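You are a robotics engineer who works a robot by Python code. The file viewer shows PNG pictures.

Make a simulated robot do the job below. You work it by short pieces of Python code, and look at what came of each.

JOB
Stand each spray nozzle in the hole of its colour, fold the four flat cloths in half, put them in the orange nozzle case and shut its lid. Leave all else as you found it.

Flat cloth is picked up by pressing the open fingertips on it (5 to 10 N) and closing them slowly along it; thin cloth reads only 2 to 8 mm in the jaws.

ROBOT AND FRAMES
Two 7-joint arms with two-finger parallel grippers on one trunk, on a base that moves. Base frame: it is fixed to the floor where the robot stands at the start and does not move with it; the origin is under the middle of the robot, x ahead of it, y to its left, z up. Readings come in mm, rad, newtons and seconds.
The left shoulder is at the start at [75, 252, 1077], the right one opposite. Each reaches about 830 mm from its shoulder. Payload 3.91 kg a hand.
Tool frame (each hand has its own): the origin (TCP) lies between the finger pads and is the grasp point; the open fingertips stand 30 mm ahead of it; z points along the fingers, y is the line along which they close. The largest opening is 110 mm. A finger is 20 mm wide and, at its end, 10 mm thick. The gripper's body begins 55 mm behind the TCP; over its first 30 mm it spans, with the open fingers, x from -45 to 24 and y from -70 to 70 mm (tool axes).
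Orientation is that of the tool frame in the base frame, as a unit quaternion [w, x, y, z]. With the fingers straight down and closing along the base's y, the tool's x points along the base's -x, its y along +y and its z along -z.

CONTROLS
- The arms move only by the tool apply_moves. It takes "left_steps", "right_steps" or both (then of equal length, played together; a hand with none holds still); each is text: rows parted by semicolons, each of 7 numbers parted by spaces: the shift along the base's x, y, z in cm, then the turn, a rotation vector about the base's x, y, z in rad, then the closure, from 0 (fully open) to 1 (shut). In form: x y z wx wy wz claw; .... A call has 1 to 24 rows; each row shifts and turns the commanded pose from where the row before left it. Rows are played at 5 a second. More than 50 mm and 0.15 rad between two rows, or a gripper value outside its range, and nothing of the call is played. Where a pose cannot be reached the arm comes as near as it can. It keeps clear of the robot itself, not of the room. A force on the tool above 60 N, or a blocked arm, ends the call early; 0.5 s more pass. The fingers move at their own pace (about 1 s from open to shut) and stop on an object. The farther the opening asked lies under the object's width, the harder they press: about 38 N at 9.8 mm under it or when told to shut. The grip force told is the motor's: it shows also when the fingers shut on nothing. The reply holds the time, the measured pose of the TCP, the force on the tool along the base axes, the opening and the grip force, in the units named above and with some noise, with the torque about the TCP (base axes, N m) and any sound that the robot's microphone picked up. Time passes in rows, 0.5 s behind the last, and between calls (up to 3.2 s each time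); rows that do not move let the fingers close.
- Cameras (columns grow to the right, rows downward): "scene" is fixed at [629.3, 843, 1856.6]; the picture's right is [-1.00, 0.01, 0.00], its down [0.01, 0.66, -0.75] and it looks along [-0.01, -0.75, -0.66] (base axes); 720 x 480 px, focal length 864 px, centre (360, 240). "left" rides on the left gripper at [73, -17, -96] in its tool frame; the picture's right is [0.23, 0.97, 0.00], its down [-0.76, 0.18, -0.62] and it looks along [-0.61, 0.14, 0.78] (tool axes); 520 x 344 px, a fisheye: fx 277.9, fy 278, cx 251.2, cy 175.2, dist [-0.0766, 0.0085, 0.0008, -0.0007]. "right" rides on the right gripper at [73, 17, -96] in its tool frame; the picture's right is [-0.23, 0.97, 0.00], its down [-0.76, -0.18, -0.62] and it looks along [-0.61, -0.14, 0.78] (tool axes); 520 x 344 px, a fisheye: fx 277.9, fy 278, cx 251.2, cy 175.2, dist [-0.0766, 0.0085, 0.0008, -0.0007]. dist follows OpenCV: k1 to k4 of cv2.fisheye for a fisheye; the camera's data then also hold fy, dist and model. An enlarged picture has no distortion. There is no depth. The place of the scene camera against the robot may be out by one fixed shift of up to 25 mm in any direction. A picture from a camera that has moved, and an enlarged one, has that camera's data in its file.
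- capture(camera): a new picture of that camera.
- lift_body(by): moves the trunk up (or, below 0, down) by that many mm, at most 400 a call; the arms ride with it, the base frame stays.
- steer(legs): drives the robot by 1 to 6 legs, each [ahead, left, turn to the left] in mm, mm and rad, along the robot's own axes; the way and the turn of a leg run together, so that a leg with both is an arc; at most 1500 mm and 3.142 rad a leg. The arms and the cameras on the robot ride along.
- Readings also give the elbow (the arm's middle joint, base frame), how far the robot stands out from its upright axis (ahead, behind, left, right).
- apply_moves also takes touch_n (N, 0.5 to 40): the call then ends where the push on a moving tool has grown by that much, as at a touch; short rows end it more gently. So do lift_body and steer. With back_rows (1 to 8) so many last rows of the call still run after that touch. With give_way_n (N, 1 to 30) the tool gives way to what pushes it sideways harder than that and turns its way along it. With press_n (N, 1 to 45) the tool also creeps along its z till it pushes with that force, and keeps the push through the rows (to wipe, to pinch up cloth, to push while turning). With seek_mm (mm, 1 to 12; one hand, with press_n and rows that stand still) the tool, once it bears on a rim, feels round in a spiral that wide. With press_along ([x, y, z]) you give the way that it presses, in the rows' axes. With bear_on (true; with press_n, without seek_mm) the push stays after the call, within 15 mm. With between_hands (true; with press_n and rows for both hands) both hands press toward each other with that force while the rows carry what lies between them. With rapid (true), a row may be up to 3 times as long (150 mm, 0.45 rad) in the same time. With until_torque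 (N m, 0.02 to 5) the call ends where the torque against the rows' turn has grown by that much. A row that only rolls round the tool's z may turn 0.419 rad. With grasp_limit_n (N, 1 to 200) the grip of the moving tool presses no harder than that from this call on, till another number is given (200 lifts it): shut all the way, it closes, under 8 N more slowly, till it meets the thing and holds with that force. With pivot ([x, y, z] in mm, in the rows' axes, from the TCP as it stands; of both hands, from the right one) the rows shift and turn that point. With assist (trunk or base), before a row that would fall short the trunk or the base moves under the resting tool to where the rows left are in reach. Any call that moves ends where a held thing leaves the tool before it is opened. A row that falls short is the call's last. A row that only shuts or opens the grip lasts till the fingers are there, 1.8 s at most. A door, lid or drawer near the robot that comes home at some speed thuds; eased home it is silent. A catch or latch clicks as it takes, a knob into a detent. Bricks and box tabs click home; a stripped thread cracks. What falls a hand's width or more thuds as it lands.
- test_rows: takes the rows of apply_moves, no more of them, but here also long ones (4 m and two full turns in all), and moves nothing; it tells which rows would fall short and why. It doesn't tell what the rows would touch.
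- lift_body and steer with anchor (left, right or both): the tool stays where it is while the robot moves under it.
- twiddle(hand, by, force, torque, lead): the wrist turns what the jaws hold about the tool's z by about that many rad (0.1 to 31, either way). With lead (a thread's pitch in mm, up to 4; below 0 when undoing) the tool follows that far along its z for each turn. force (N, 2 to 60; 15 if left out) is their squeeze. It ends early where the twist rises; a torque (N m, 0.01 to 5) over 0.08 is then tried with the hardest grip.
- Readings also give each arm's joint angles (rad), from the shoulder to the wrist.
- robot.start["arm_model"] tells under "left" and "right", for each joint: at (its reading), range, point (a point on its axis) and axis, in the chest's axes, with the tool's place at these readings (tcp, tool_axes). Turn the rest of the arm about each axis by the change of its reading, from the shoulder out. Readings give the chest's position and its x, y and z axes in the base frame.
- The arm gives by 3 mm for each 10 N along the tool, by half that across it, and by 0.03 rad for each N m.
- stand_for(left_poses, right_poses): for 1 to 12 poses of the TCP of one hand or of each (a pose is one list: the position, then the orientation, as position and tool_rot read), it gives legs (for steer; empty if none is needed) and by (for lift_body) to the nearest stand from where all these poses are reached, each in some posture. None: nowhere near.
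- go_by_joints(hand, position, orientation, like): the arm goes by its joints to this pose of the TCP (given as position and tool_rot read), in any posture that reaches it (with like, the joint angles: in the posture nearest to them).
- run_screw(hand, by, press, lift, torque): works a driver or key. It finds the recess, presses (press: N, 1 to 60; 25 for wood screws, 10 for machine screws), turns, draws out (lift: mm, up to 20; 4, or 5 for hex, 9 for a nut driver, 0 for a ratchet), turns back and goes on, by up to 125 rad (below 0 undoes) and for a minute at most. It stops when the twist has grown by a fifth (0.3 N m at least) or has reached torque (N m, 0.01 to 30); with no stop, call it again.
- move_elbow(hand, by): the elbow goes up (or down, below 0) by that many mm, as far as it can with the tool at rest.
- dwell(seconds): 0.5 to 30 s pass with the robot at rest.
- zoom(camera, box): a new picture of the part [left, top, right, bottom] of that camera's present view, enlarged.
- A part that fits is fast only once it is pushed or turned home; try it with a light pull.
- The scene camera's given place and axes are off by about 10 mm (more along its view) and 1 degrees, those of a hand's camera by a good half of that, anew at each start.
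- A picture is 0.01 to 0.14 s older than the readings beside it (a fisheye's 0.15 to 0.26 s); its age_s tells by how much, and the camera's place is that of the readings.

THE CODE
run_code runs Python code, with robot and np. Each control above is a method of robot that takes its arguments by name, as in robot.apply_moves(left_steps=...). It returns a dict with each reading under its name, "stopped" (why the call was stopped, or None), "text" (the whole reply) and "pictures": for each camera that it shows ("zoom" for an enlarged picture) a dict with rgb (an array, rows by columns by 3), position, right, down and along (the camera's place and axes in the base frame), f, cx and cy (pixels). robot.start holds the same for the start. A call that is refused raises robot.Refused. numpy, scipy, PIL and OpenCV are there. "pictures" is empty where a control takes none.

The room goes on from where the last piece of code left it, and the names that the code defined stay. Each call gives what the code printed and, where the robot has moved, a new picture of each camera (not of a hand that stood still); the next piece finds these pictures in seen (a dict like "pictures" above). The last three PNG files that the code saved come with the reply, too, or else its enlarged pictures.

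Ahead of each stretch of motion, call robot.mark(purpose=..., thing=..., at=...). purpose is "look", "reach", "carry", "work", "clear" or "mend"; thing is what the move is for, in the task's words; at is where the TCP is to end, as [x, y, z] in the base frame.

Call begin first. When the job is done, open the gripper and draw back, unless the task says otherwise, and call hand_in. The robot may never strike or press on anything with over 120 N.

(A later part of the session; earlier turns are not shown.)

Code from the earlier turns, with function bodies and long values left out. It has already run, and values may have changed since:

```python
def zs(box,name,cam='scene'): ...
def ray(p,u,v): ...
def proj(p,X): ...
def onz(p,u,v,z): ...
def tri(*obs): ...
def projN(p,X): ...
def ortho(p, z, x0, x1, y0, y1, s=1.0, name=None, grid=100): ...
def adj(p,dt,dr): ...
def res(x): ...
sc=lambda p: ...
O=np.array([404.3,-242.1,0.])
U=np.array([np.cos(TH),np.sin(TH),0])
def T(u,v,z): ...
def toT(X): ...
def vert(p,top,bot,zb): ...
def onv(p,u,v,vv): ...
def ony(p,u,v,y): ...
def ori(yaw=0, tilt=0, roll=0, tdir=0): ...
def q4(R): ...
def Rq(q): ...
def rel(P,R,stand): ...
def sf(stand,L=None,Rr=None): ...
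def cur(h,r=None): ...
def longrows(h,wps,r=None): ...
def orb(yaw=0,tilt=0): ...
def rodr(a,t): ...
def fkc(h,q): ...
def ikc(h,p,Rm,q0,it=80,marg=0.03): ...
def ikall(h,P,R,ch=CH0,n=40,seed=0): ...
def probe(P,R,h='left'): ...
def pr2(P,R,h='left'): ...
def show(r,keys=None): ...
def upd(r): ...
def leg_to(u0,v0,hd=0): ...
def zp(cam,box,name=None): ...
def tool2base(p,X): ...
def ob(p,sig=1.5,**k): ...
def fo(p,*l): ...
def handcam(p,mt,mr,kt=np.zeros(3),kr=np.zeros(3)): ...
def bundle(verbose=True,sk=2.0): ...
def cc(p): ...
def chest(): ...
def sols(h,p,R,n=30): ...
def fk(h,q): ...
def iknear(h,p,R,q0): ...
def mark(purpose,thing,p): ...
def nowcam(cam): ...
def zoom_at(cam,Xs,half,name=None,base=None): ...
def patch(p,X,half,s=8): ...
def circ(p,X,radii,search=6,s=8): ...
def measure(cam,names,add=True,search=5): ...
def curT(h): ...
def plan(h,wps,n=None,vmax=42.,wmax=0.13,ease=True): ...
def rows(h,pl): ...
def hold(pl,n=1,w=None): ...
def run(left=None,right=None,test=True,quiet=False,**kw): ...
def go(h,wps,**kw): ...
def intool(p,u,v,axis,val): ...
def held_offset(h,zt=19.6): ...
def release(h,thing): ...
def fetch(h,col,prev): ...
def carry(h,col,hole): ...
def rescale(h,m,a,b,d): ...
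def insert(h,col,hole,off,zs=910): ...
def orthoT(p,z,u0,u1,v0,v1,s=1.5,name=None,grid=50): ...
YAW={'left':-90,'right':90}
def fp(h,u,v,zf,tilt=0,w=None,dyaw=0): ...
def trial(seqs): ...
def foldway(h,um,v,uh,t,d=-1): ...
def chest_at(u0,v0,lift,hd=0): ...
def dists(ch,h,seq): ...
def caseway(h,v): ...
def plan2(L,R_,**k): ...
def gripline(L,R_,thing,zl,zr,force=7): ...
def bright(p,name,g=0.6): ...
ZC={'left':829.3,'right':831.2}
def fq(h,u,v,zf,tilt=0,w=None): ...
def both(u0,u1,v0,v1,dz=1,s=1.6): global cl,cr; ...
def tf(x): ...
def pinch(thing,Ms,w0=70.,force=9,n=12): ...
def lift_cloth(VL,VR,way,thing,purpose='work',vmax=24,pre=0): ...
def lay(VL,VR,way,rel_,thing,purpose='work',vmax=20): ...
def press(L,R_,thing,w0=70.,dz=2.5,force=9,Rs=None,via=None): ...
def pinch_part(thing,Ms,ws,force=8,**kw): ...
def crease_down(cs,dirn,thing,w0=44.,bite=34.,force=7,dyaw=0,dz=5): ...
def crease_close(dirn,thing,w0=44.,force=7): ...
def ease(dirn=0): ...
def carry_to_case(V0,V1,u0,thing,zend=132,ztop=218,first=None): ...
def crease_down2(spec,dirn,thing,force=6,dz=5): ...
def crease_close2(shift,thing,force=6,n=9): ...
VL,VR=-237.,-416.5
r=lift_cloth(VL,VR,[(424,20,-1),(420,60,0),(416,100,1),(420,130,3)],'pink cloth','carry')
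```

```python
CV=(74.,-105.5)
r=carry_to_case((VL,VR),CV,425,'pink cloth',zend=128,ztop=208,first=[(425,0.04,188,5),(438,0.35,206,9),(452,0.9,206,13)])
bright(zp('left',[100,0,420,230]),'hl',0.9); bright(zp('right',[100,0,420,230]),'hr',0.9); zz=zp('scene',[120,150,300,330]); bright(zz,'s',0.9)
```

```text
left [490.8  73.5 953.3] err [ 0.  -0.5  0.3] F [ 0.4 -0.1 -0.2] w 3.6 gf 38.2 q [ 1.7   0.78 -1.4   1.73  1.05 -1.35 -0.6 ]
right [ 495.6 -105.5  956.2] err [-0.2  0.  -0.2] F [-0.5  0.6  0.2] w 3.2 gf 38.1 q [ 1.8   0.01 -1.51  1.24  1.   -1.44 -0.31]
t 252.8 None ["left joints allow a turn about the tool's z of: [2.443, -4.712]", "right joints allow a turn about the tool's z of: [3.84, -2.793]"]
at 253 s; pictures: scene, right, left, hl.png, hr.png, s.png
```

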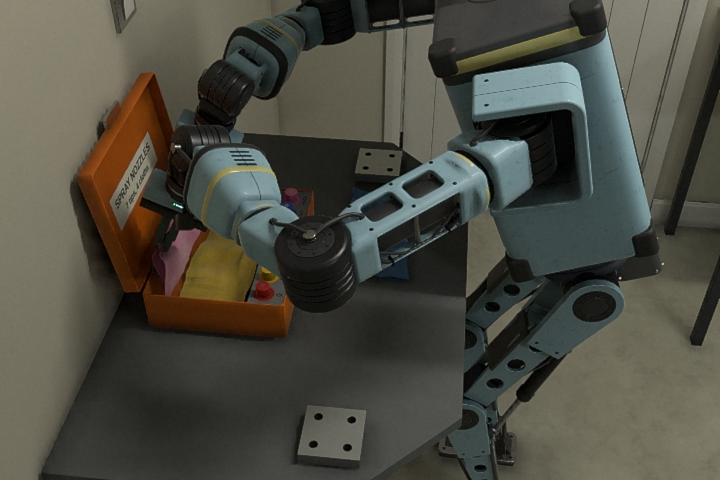

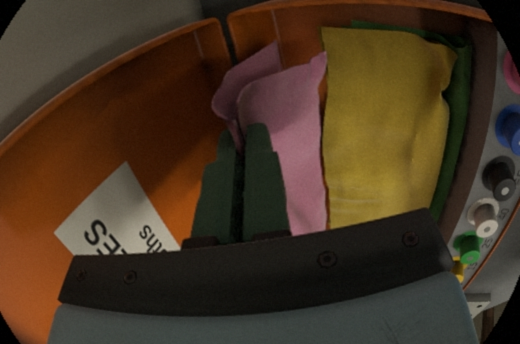

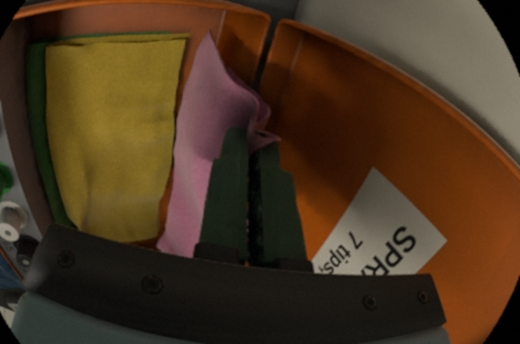

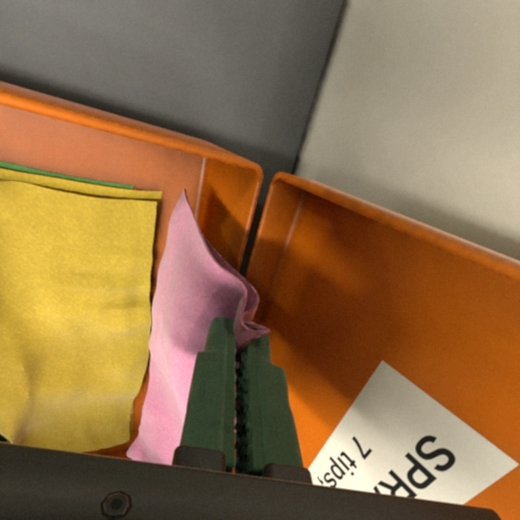

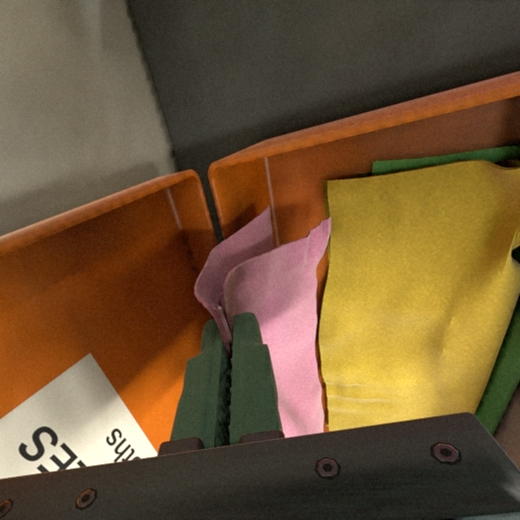

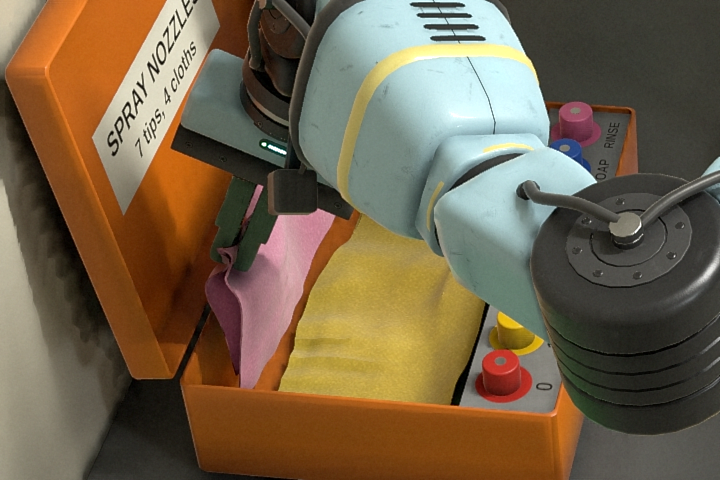

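```python
pl_=zp('left',[100,0,420,230]); pr_=zp('right',[100,0,420,230])
X,e=tri((cc(pl_),127,455),(cc(pr_),329,217)); print('near right corner',toT(X),e)
X,e=tri((cc(pl_),186,188),(cc(zz),245,390)); print('left corner (approx)',toT(X),e)
print('far right corner ray',[toT(onz(cc(pr_),271,207,z)) for z in(820,835,850)])
print('yellow back edge',toT(onz(cc(pr_),327,182,812)),toT(onz(cc(pl_),162,194,808)))
bright(zp('right',[200,20,350,170]),'hr',0.9); bright(zp('left',[130,150,250,270]),'hl',0.9)
```

```text
near right corner [ 476.79 -129.48  838.06] [3.9, 3.9]
left corner (approx) [495.95 118.5  853.76] [0.3, 0.3]
far right corner ray [array([ 522.72, -136.03,  820.  ]), array([ 516.92, -139.11,  835.  ]), array([ 511.11, -142.2 ,  850.  ])]
yellow back edge [ 486.46 -143.36  812.  ] [495.67 104.86 808.  ]
at 253 s; pictures: hr.png, hl.png
```

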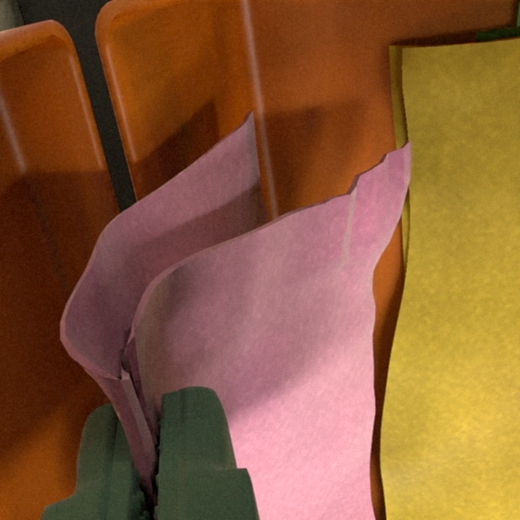

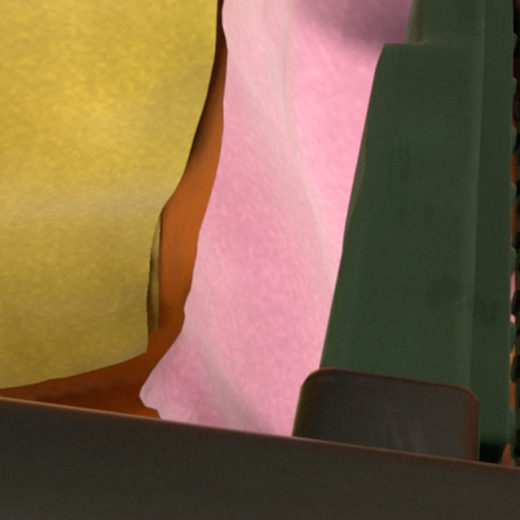

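```python
down=[(512,113,26),(503,100,25),(479,86,22),(444,60,15),(408,36,7),(389,26,3)]
rel_=[(388,26,3,18),(389,28,2,32),(391,46,0,34),(397,78,0,40),(404,114,0,44)]
r=lay(CV[0],CV[1],down,rel_,'pink cloth','carry')
both(290,560,-190,160,14); bright(zp('right',[130,20,330,200]),'hr',0.9); bright(zp('left',[180,20,380,200]),'hl2',0.9)
```

```text
left [385.   74.4 853.6] err [-0.4  0.4  0. ] F [ 0.3 -1.  -0.1] w 3.2 gf 38.8 q [ 1.56  0.82 -1.48  1.82  1.22 -1.42 -0.56]
right [ 390.4 -105.7  857. ] err [-0.  -0.2  0. ] F [-0.1  1.   0.6] w 3.2 gf 38.4 q [ 1.6   0.04 -1.52  1.34  1.17 -1.51 -0.26]
t 255.5 None ["left joints allow a turn about the tool's z of: [2.443, -3.665]", "right joints allow a turn about the tool's z of: [3.665, -2.793]"]
left [402.2  74.6 941.8] err [0.2 0.6 0.2] F [ 0.6  0.4 -0.3] w 44.0 gf 0.0 q [ 1.72  0.8  -1.4   1.78  1.41 -1.6  -0.61]
right [ 406.5 -105.9  945.3] err [-0.5 -0.4  0.3] F [-0.4  0.2 -0.1] w 44.0 gf 0.1 q [ 1.73  0.02 -1.4   1.3   1.31 -1.67 -0.31]
t 257.2 None ["left joints allow a turn about the tool's z of: [2.269, -3.665]", "right joints allow a turn about the tool's z of: [3.491, -2.618]"]
at 257 s; pictures: scene, right, left, o1.png, hr.png, hl2.png
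```

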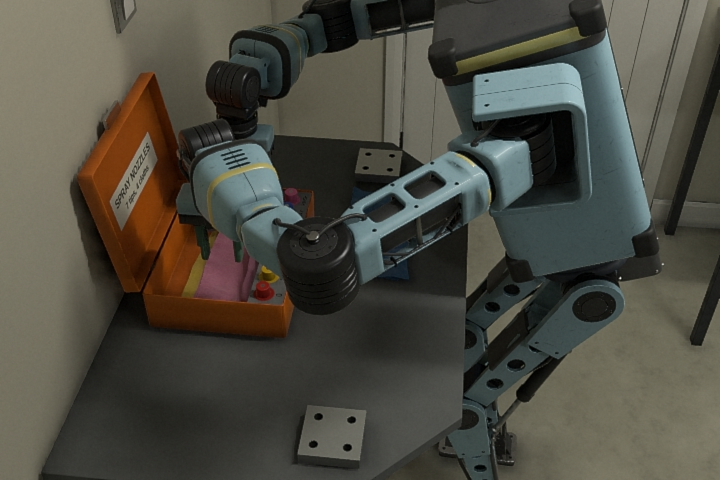

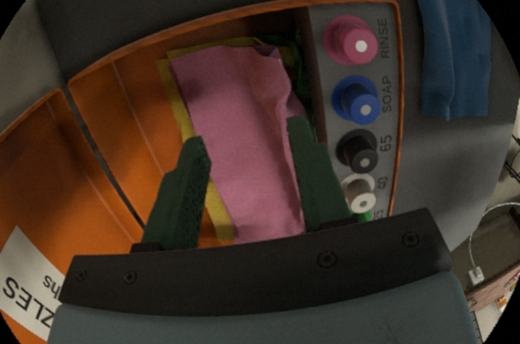

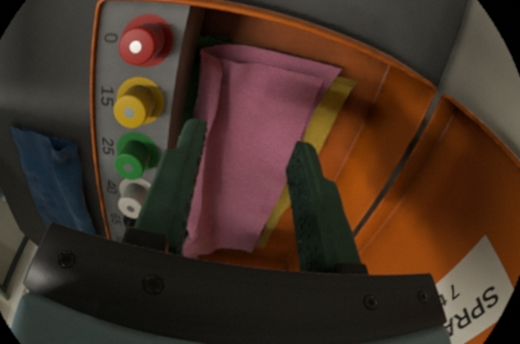

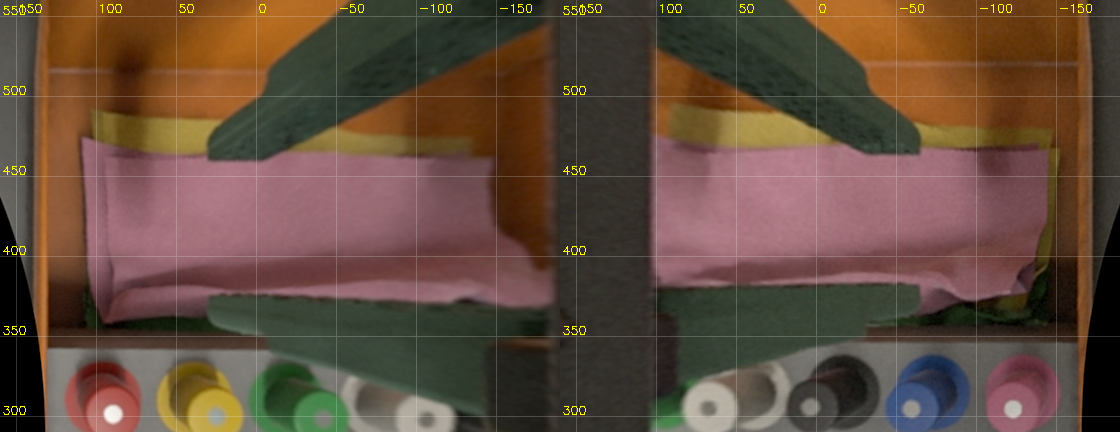

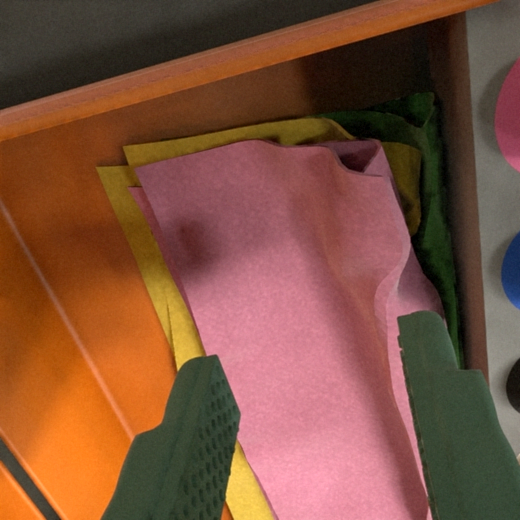

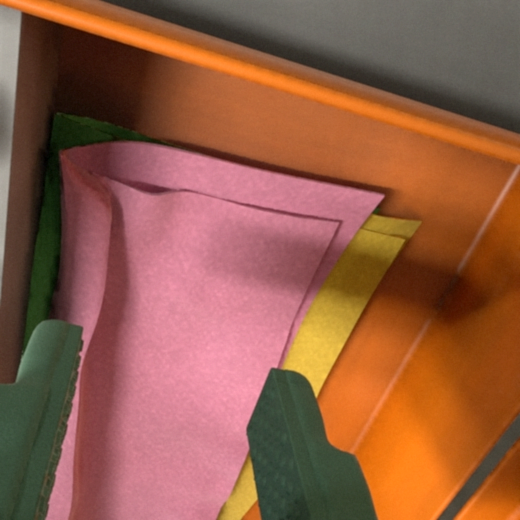

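```python
ZC.update(left=828.5,right=830.8)
L=[fq('left',330,25,114),fq('left',235,-45,100),fq('left',208,-62,48,-1.5,44)]; R_=[fq('right',330,-158,114),fq('right',235,-230,100),fq('right',216,-248,48,-1.5,44)]
a,b=plan2(L,R_)
mark('reach','blue cloth',L[-1][0])
r=run(left=hold(a,2),right=hold(b,2))
both(60,290,-310,0,2,1.7); zz=zp('scene',[160,190,310,310]); bright(zz,'s',0.9); bright(zp('left',[60,20,330,220]),'hl',0.9)
```

```text
left [206.7 -62.4 875.8] err [-0.1 -0.4 -0.7] F [ 0.6  0.1 -0.3] w 44.0 gf 0.0 q [ 1.52  0.57 -1.57  2.29  1.17 -1.62  0.13]
right [ 220.1 -248.2  878.6] err [ 0.3 -0.2 -0.2] F [-0.4  0.5  0.2] w 44.0 gf 0.1 q [ 1.51  0.53 -1.53  2.24  1.18 -1.66  0.11]
t 259.4 None ["left joints allow a turn about the tool's z of: [3.316, -2.967]", "right joints allow a turn about the tool's z of: [2.967, -3.142]"]
at 259 s; pictures: scene, right, left, o1.png, s.png, hl.png
```

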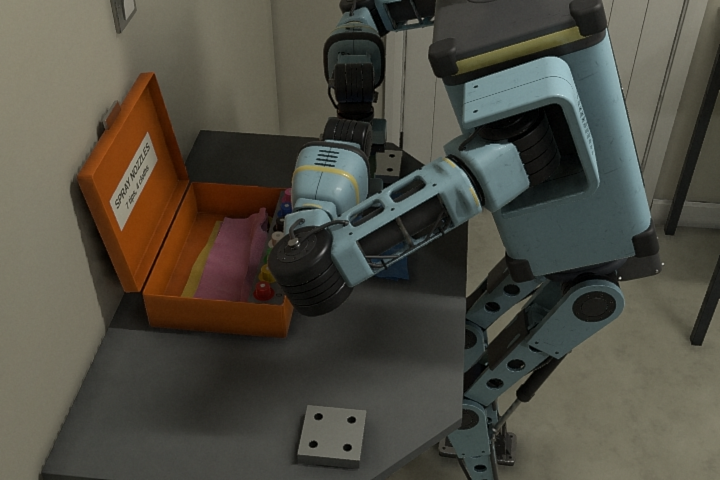

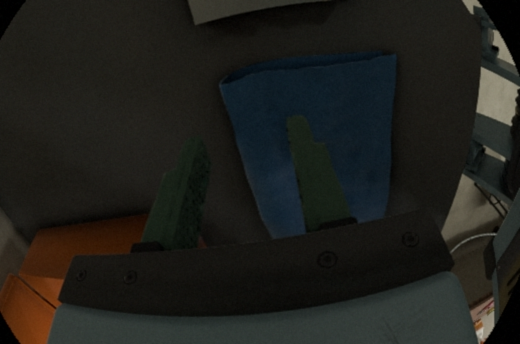

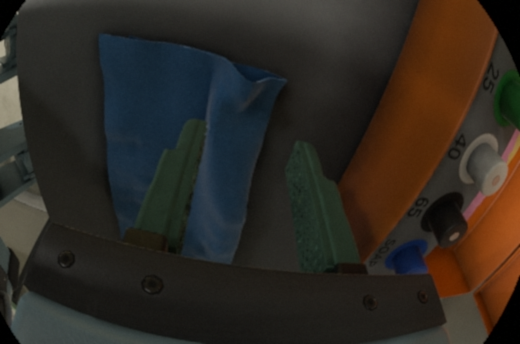

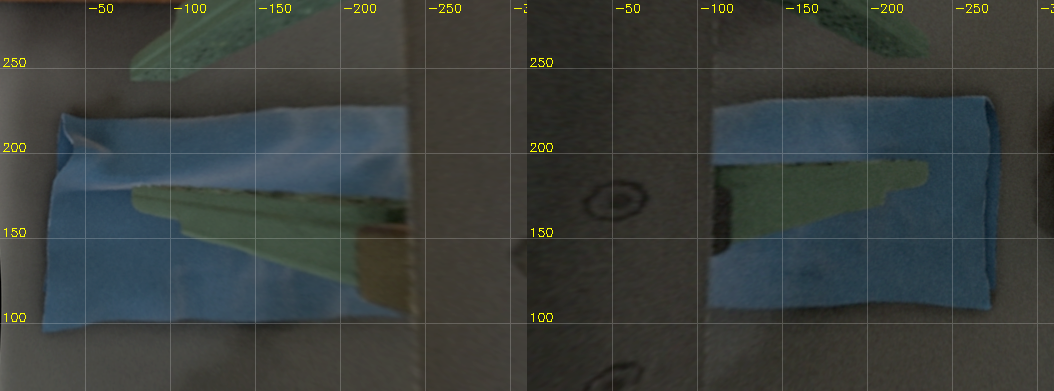

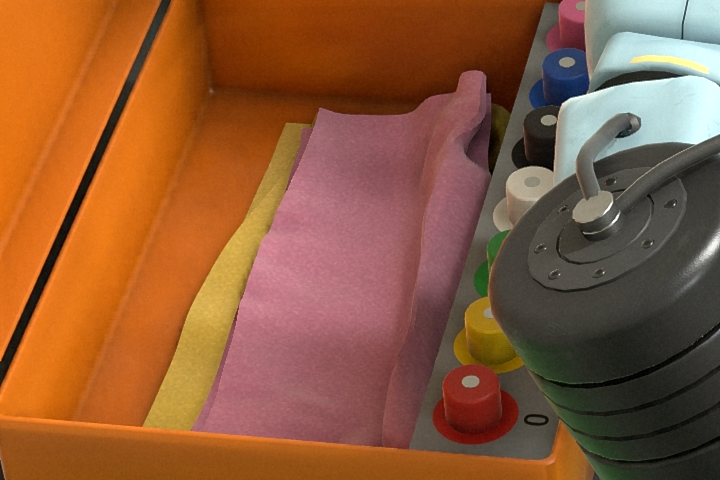

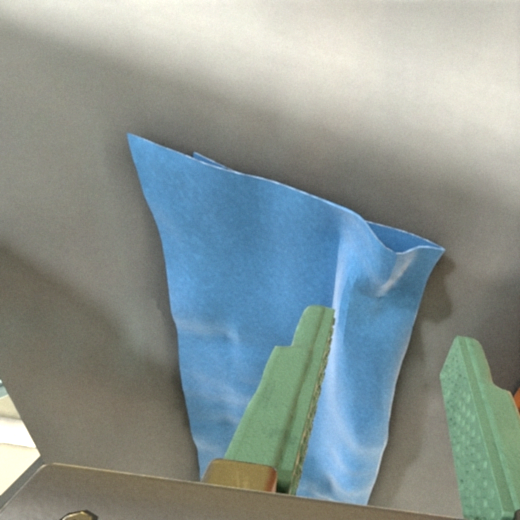

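```python
ph=zp('left',[60,20,330,220]); print('top',toT(onz(cc(ph),128,133,801)),'bottom',toT(onz(cc(ph),194,153,799.5)))
crease_down2({'left':(204,-62,50.),'right':(220,-248,44.)},-1,'blue cloth')
r=crease_close2({'left':3.,'right':-19.},'blue cloth')
both(60,290,-310,0,2,1.7); bright(zp('right',[150,40,450,230]),'hr',0.9); bright(zp('left',[40,30,340,230]),'hl',0.9)
```

```text
top [ 95.67 -24.32 801.  ] bottom [118.56 -25.43 799.5 ]
left [205.4 -62.2 828.5] F [2.7 1.2 9.3] M [ 0.15  0.23 -0.06] None
right [ 221.1 -247.7  830.5] F [ 0.1 -0.8  8.3] M [-0.09  0.23  0.02] None
left [209.8 -62.5 830.8] err [ 1.5 -0.3  2.3] F [ 4.5 -1.5  8.6] w 7.2 gf 15.2 q [ 1.47  0.57 -1.65  2.22  1.06 -1.55  0.09]
right [ 204.8 -245.7  831.8] err [2.7 2.  1.3] F [3.6 3.3 5.9] w 6.0 gf 10.5 q [ 1.42  0.53 -1.6   2.22  1.03 -1.6   0.12]
t 263.8 None ["left joints allow a turn about the tool's z of: [3.316, -3.142]", "right joints allow a turn about the tool's z of: [3.142, -3.316]"]
at 264 s; pictures: scene, right, left, o1.png, hr.png, hl.png
```

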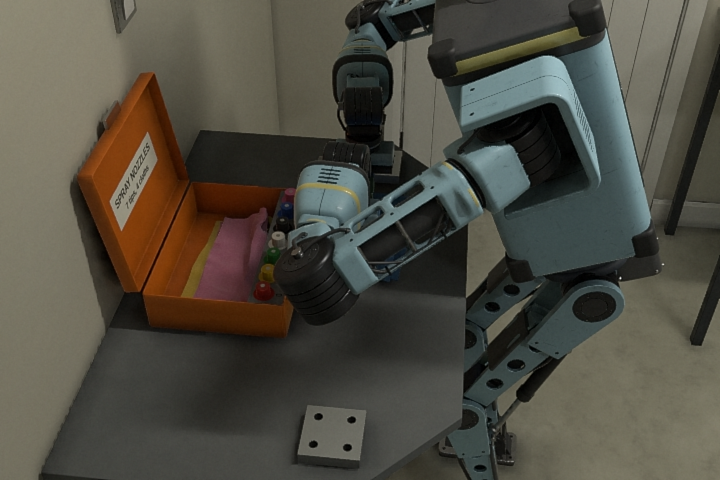

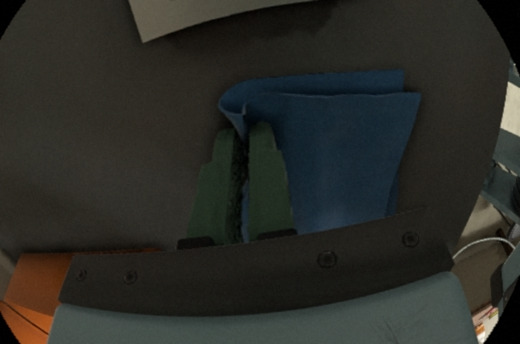

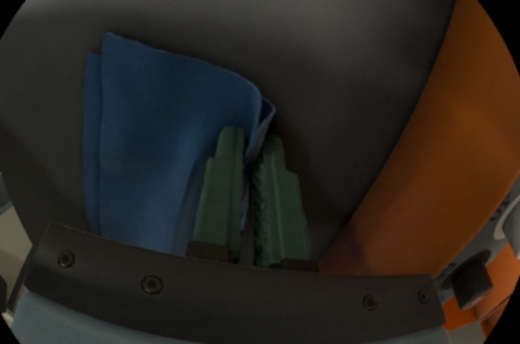

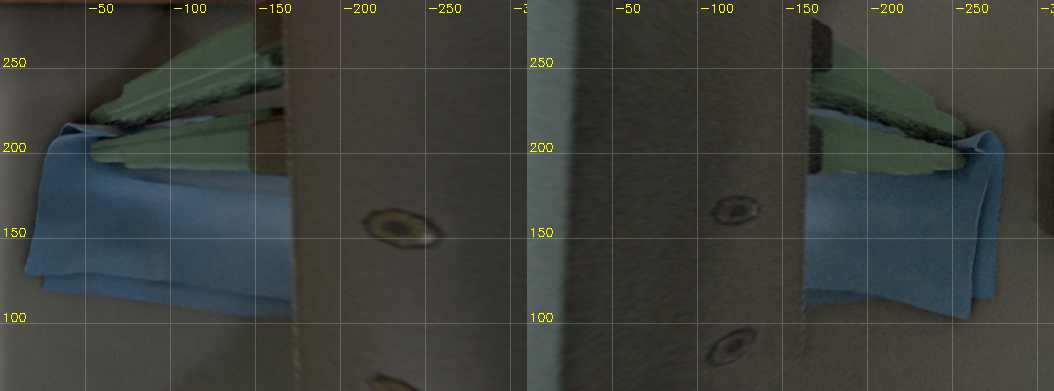

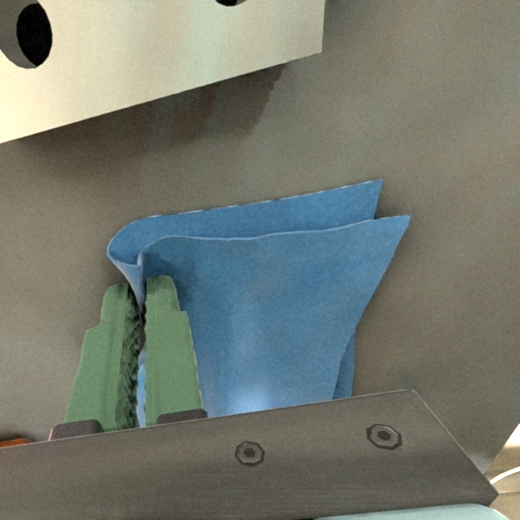

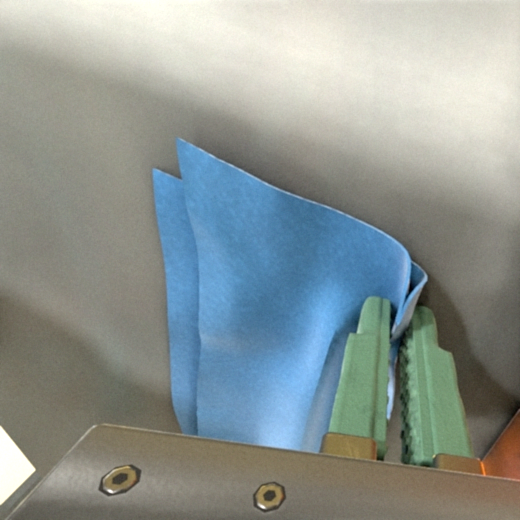

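```python
mark('carry','blue cloth',(215,-63,955))
r=run(left=[(curT('left')[0]+[1,-1.5,4.5],curT('left')[1],0.)]*3,right=[(curT('right')[0]+[1,2.5,3.5],curT('right')[1],0.)]*3)
VL,VR=-64.,-243.
r=lift_cloth(VL,VR,[(206,22,-1),(202,60,0),(205,100,1),(222,130,3)],'blue cloth','carry')
bright(zp('left',[60,0,420,230]),'hl',0.9); bright(zp('right',[100,0,460,230]),'hr',0.9)
```

```text
left [210.  -63.7 833.5] err [-0.8  0.3 -1.8] F [ 1.8 -0.9  3.1] w 5.6 gf 8.3 q [ 1.47  0.57 -1.64  2.22  1.07 -1.56  0.1 ]
right [ 203.4 -244.7  834. ] err [-2.4 -1.5 -1.3] F [1.5 0.4 1.9] w 4.8 gf 5.1 q [ 1.42  0.52 -1.6   2.22  1.04 -1.61  0.13]
t 264.4 None ["left joints allow a turn about the tool's z of: [3.316, -3.142]", "right joints allow a turn about the tool's z of: [3.142, -3.316]"]
left [217.4 -63.8 957.1] err [-1.   0.2 -1.4] F [ 0.4  0.3 -0.3] w 2.4 gf 37.9 q [ 1.67  0.55 -1.43  2.37  1.35 -1.75  0.2 ]
right [ 223.6 -243.3  959.7] err [ 0.2 -0.3 -1.1] F [-0.5  0.   0.1] w 2.4 gf 37.7 q [ 1.7   0.5  -1.44  2.33  1.36 -1.74  0.23]
t 266.3 None ["left joints allow a turn about the tool's z of: [3.142, -2.793]", "right joints allow a turn about the tool's z of: [2.793, -3.142]"]
at 267 s; pictures: scene, right, left, hl.png, hr.png
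```

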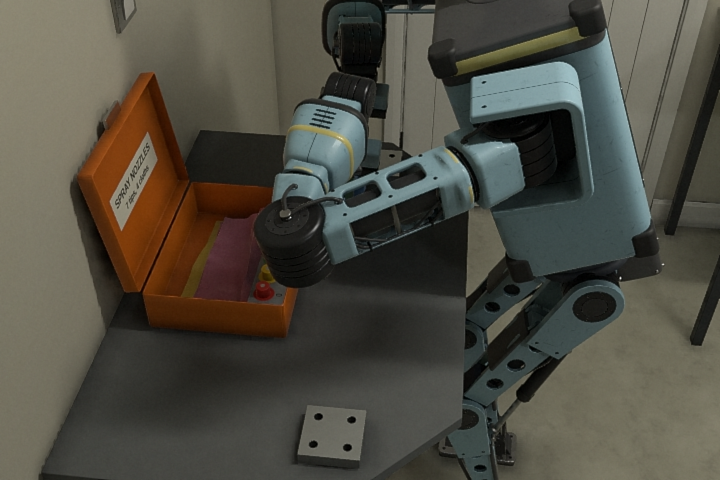

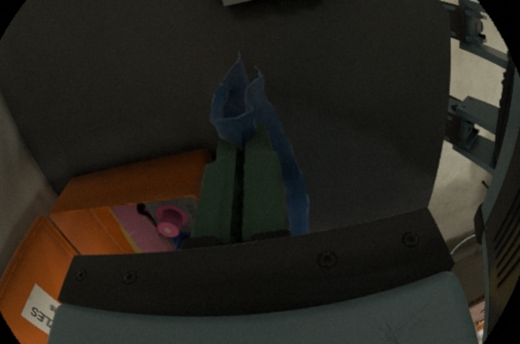

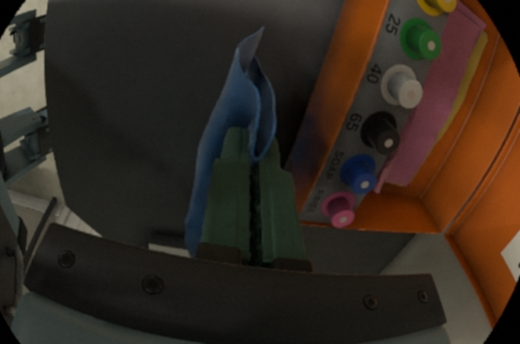

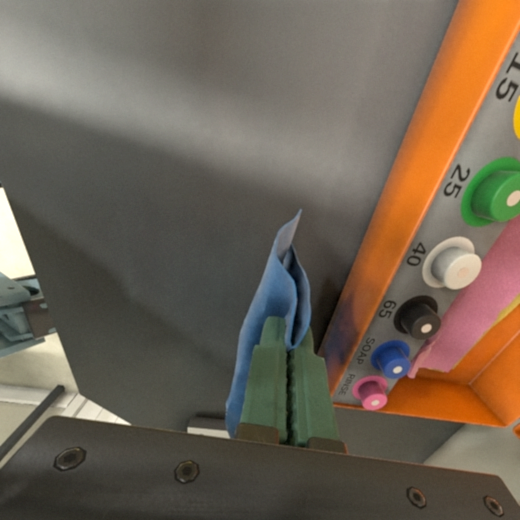

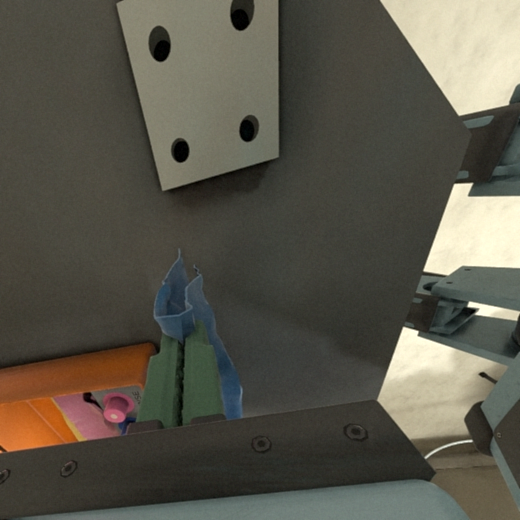

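```python
CV=(67.5,-111.5)
r=carry_to_case((VL,VR),CV,250,'blue cloth',zend=135,ztop=214,first=[(250,0.1,195,5),(345,0.55,214,9),(450,0.95,212,13)])
bright(zp('left',[100,0,420,230]),'hl',0.9); bright(zp('right',[100,0,420,230]),'hr',0.9); zz=zp('scene',[120,150,300,330]); bright(zz,'s',0.9)
```

```text
left [490.7  68.3 960.9] err [-0.1  0.8 -0. ] F [ 0.6  0.3 -0.1] w 2.4 gf 37.5 q [ 1.73  0.77 -1.4   1.74  1.07 -1.36 -0.6 ]
right [ 494.9 -111.3  963.6] err [-0.9  0.2  0.4] F [-0.5 -0.1  0.1] w 2.4 gf 37.8 q [ 1.87  0.03 -1.59  1.27  1.09 -1.39 -0.28]
t 270.0 None ["left joints allow a turn about the tool's z of: [2.443, -4.712]", "right joints allow a turn about the tool's z of: [3.84, -2.793]"]
at 270 s; pictures: scene, right, left, hl.png, hr.png, s.png
```

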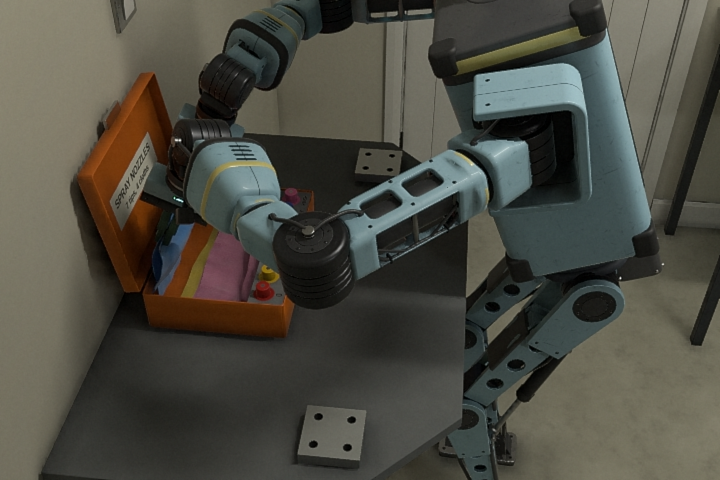

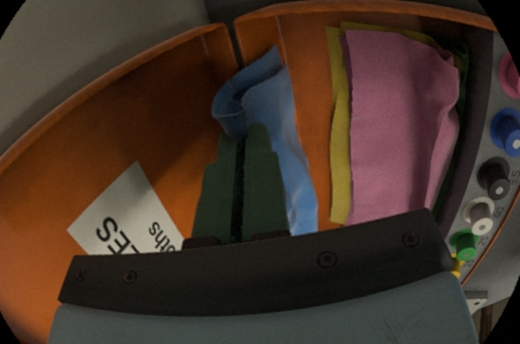

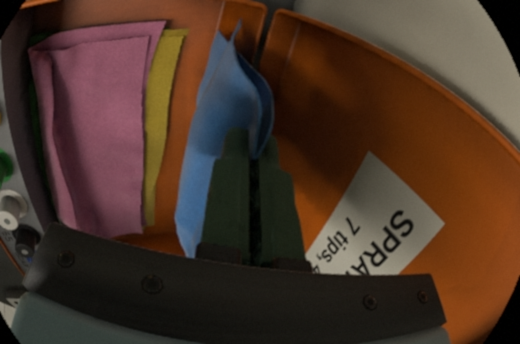

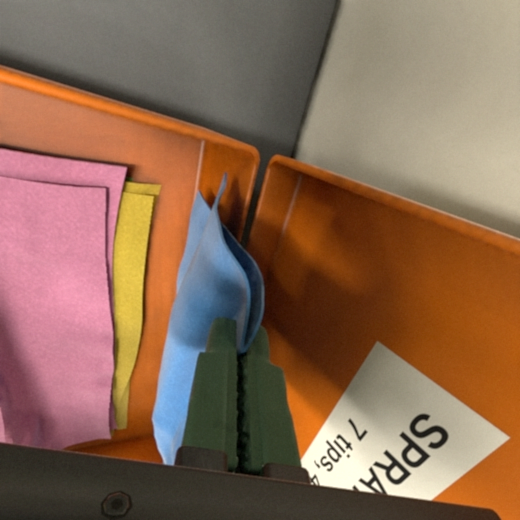

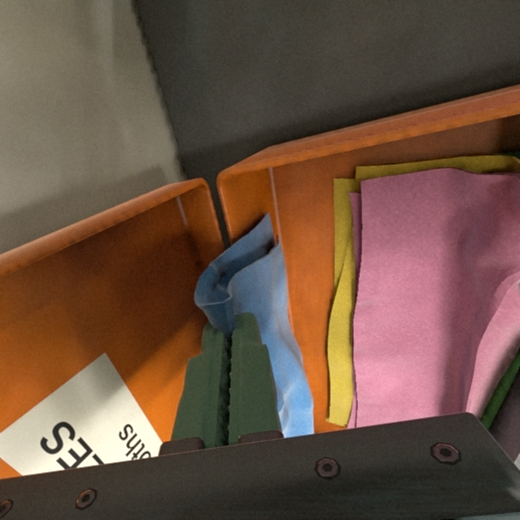

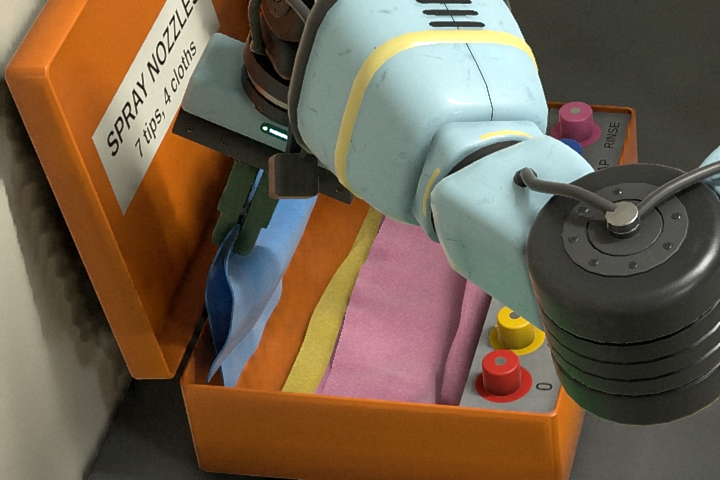

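```python
down=[(505,108,25),(495,92,24),(472,74,21),(443,52,16),(417,33,12),(404,24,10)]
rel_=[(401,24,9,18),(393,27,5,36),(388,42,2,38),(392,76,0,40),(402,114,0,44)]
r=lay(CV[0],CV[1],down,rel_,'blue cloth','carry')
both(290,560,-190,160,18); bright(zp('right',[130,20,330,200]),'hr',0.9); bright(zp('left',[180,20,380,200]),'hl2',0.9)
```

```text
left [396.4  67.2 852.5] err [-0.4 -0.3  0.5] F [1.2 0.3 0.4] w 2.4 gf 38.3 q [ 1.53  0.82 -1.47  1.86  1.08 -1.36 -0.51]
right [ 401.8 -111.6  854.2] err [ 0.  -0.1 -0.1] F [ 0.1 -0.1  0.9] w 2.4 gf 37.9 q [ 1.68  0.06 -1.65  1.39  1.14 -1.4  -0.18]
t 272.3 None ["left joints allow a turn about the tool's z of: [2.618, -4.189]", "right joints allow a turn about the tool's z of: [3.84, -2.793]"]
left [400.5  67.4 942. ] err [ 0.5 -0.1 -0.5] F [0.7 0.6 0. ] w 43.6 gf 0.1 q [ 1.71  0.78 -1.4   1.79  1.4  -1.61 -0.58]
right [ 405.  -111.3  944.6] err [ 0.   0.2 -0.2] F [-0.3  0.2 -0.2] w 43.6 gf 0.0 q [ 1.8   0.05 -1.51  1.33  1.41 -1.58 -0.29]
t 273.9 None ["left joints allow a turn about the tool's z of: [2.443, -3.665]", "right joints allow a turn about the tool's z of: [3.316, -2.618]"]
at 274 s; pictures: scene, right, left, o1.png, hr.png, hl2.png
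```

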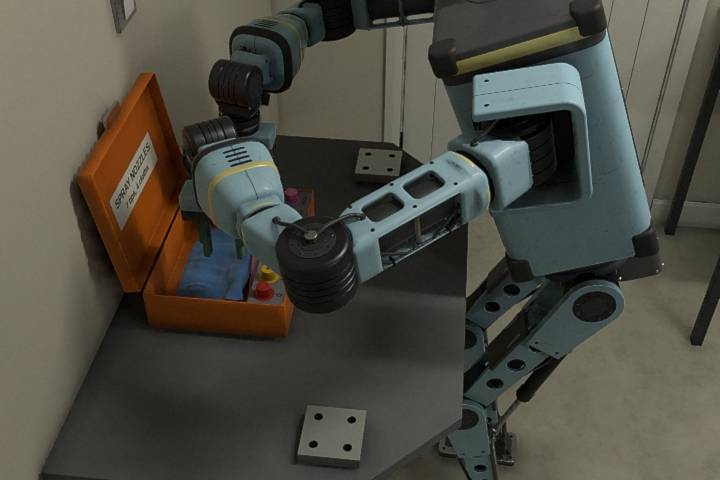

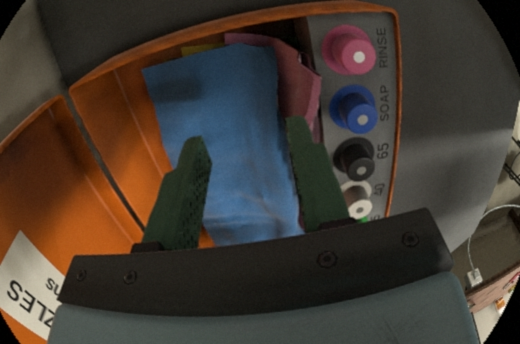

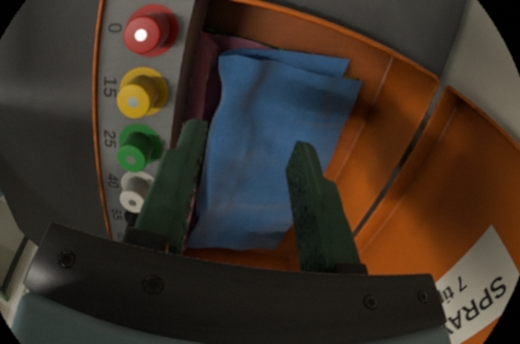

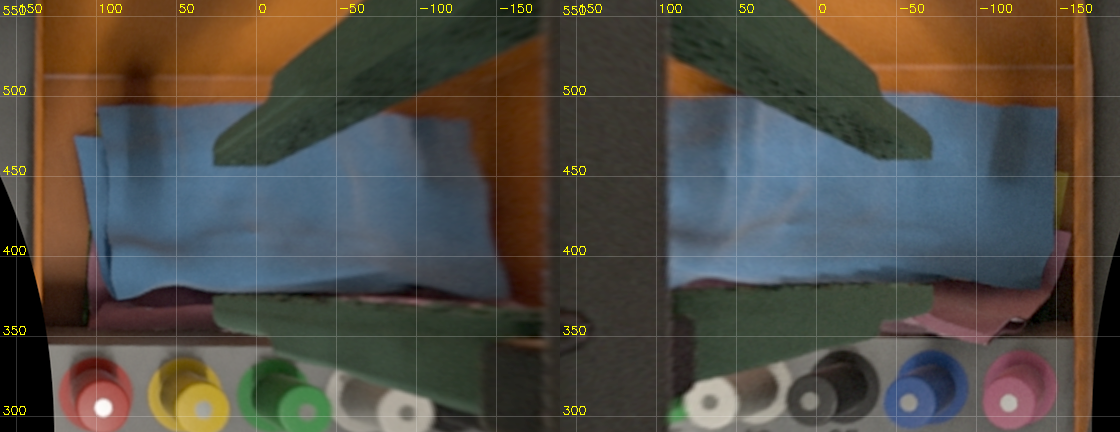

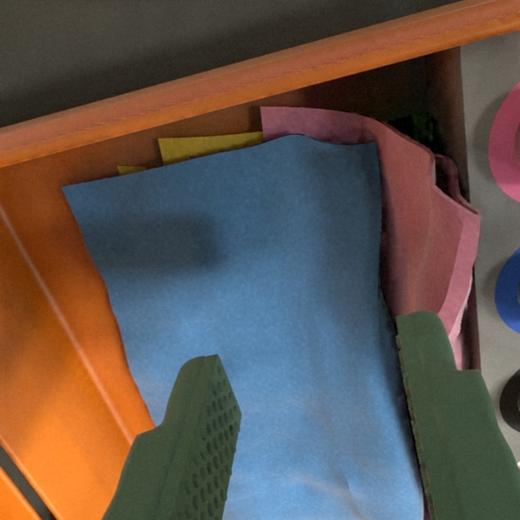

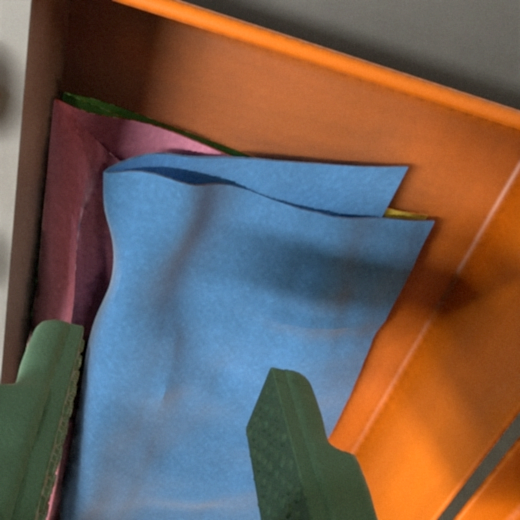

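```python
pr_=zp('right',[215,20,335,140]); bright(pr_,'hr',0.8)
pl_=zp('left',[150,190,240,280]); bright(pl_,'hl',0.8)
zz=zp('scene',[200,170,310,250]); bright(zz,'s',0.8)
print(curT('left')[0],curT('right')[0],toT(cc(pr_)['position']))
```

```text
[400.52  67.4  942.  ] [ 405.03 -111.31  944.6 ] [ 385.98 -187.01 1040.05]
at 274 s; pictures: hr.png, hl.png, s.png
```

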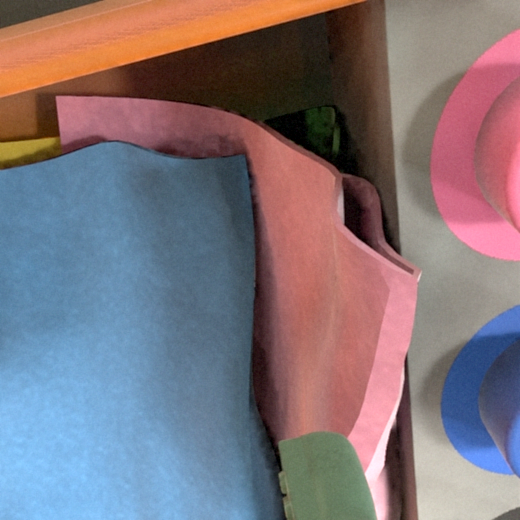

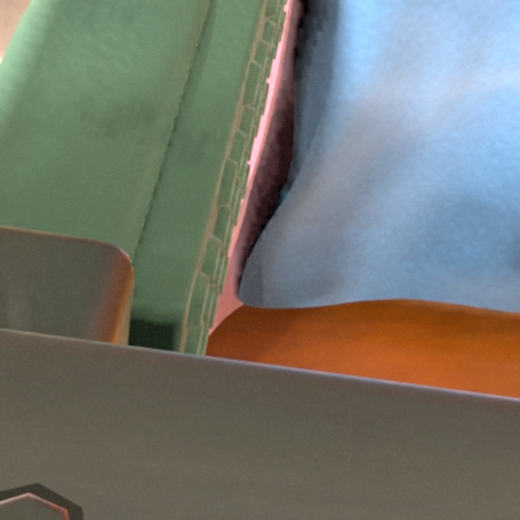

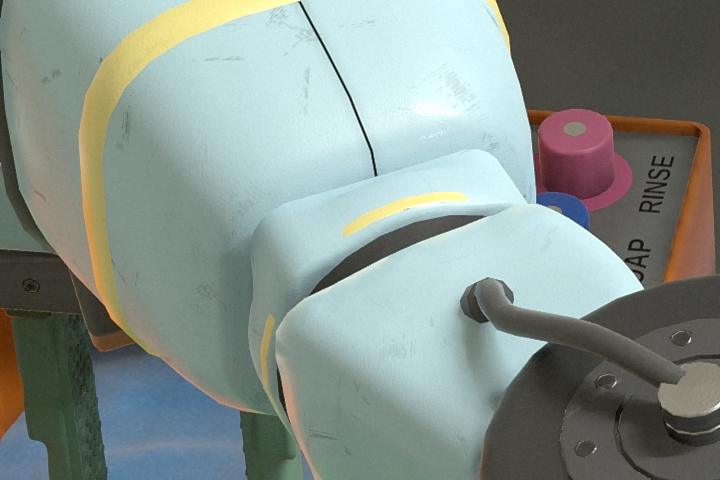

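```python
X,e=tri((cc(pr_),245,155),(cc(pl_),240,295)); print('blue crease right corner',toT(X),e)
pL2=zp('left',[180,20,380,200]); pR2=zp('right',[130,20,330,200]); zs2=zp('scene',[160,230,280,310]); bright(zs2,'s',0.8)
for z in(815,825,835,845): print(z,'L corner',toT(onz(cc(pL2),104,172,z)),'L crease',toT(onz(cc(pL2),112,280,z)),'pink ridge',toT(onz(cc(pL2),76,280,z)),'R crease',toT(onz(cc(pr_),254,330,z)),'pink tip',toT(onz(cc(pr_),420,272,z+35)))
bright(zp('left',[160,20,280,140]),'hl',0.7)
```

```text
blue crease right corner [ 376.58 -140.82  825.59] [2.6, 2.6]
815 L corner [373.24  86.69 815.  ] L crease [382.87  48.46 815.  ] pink ridge [369.16  45.07 815.  ] R crease [ 383.12 -100.38  815.  ] pink tip [ 350.09 -118.03  850.  ]
825 L corner [373.75  89.21 825.  ] L crease [382.93  52.75 825.  ] pink ridge [369.86  49.53 825.  ] R crease [ 383.25 -104.23  825.  ] pink tip [ 351.98 -121.66  860.  ]
835 L corner [374.27  91.73 835.  ] L crease [383.    57.05 835.  ] pink ridge [370.57  53.98 835.  ] R crease [ 383.38 -108.08  835.  ] pink tip [ 353.87 -125.29  870.  ]
845 L corner [374.78  94.25 845.  ] L crease [383.07  61.34 845.  ] pink ridge [371.27  58.43 845.  ] R crease [ 383.5  -111.93  845.  ] pink tip [ 355.76 -128.92  880.  ]
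at 274 s; pictures: s.png, hl.png
```

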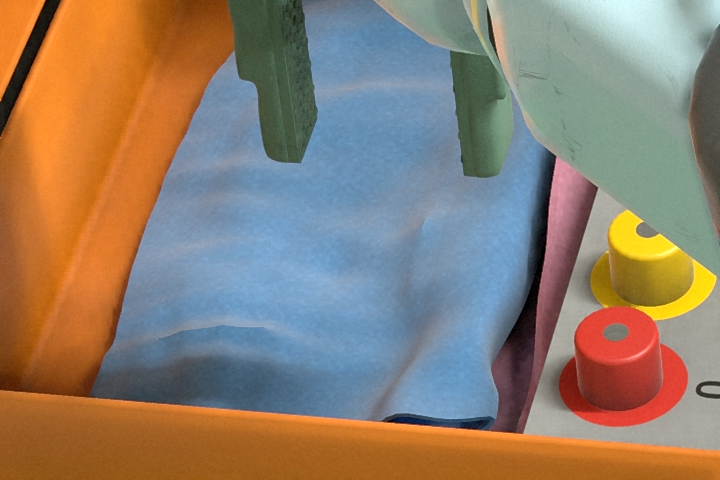

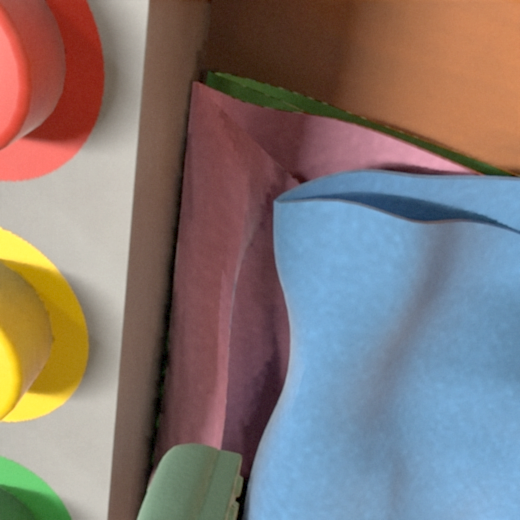

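```python
pl3=zp('left',[160,20,280,140])
X,e=tri((cc(pl3),275,203),(cc(zs2),497,419)); print('blue crease left corner',toT(X),e)
# height of edges seen by left camera (nearly overhead => u known) and scene camera
def onu(p,u,v,uu):
    o,d=ray(cc(p),u,v); t=(uu-(o-O)@U)/(d@U); return toT(o+t*d)
print('blue crease',onu(zs2,492,365,384),onu(zs2,525,295,378))
print('pink ridge',onu(zs2,533,360,371),onu(zs2,548,230,371))
print('strip edge check',onu(zs2,527,420,352))
```

```text
blue crease left corner [374.48  90.88 832.1 ] [0.4, 0.4]
blue crease [384.    60.   822.48] [378.    39.37 831.54]
pink ridge [371.    62.27 828.07] [371.    32.48 851.51]
strip edge check [352.   137.46 879.51]
at 274 s; pictures: 737_zoom.png
```

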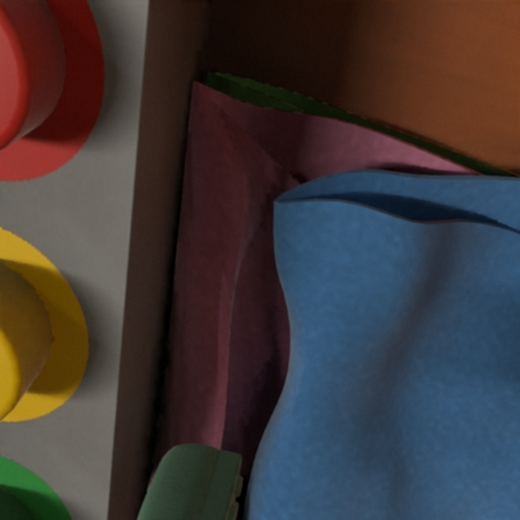

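```python
def tip_pose(h,u,v,z,tilt,w):
    R=ori(YAW[h],tilt); return (np.array([u,v,z])-30*tf(R.apply([0,0,1])),R,w)
mark('mend','blue cloth',(397,66,843))
L=[tip_pose('left',397,66,850,-5,36),tip_pose('left',396.5,66,818,-5,36)]
R_=[tip_pose('right',399.5,-113,852,-5,36),tip_pose('right',399,-113,820,-5,36)]
a,b=plan2(L,R_,vmax=16)
r=run(left=a,right=b)
r=run(**{h:[(curT(h)[0],curT(h)[1],36.)]*5 for h in YAW},press_n=3,bear_on=True)
print([tf(r[h+'_moment']) for h in YAW])
bright(zp('left',[130,40,380,230]),'hl',0.8); bright(zp('right',[130,40,380,230]),'hr',0.8)
```

```text
left [399.1  65.8 847.9] err [ 0.  -0.2  0. ] F [0.8 0.3 0.5] w 36.0 gf 0.1 q [ 1.56  0.72 -1.45  1.63  1.34 -1.51 -0.67]
right [ 401.6 -113.6  850.1] err [ 0.  -0.6  0.2] F [-0.2 -0.1  1.4] w 35.6 gf 0.1 q [ 1.66  0.   -1.58  1.16  1.38 -1.48 -0.39]
t 275.8 None ["left joints allow a turn about the tool's z of: [2.269, -3.665]", "right joints allow a turn about the tool's z of: [3.491, -2.618]"]
left [398.7  65.8 844.1] err [-0.4  0.  -3.8] F [0.9 0.2 1.8] w 36.0 gf 0.1 q [ 1.55  0.72 -1.45  1.63  1.34 -1.5  -0.67]
right [ 401.7 -113.8  848.9] err [ 0.1 -0.2 -1.2] F [ 0.2 -0.1  2.6] w 35.6 gf 0.0 q [ 1.65  0.   -1.58  1.16  1.38 -1.48 -0.39]
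t 277.3 None ["left joints allow a turn about the tool's z of: [2.269, -3.84]", "right joints allow a turn about the tool's z of: [3.491, -2.618]"]
[array([0.03, 0.01, 0.01]), array([ 0.  , -0.01, -0.01])]
at 277 s; pictures: scene, right, left, hl.png, hr.png
```

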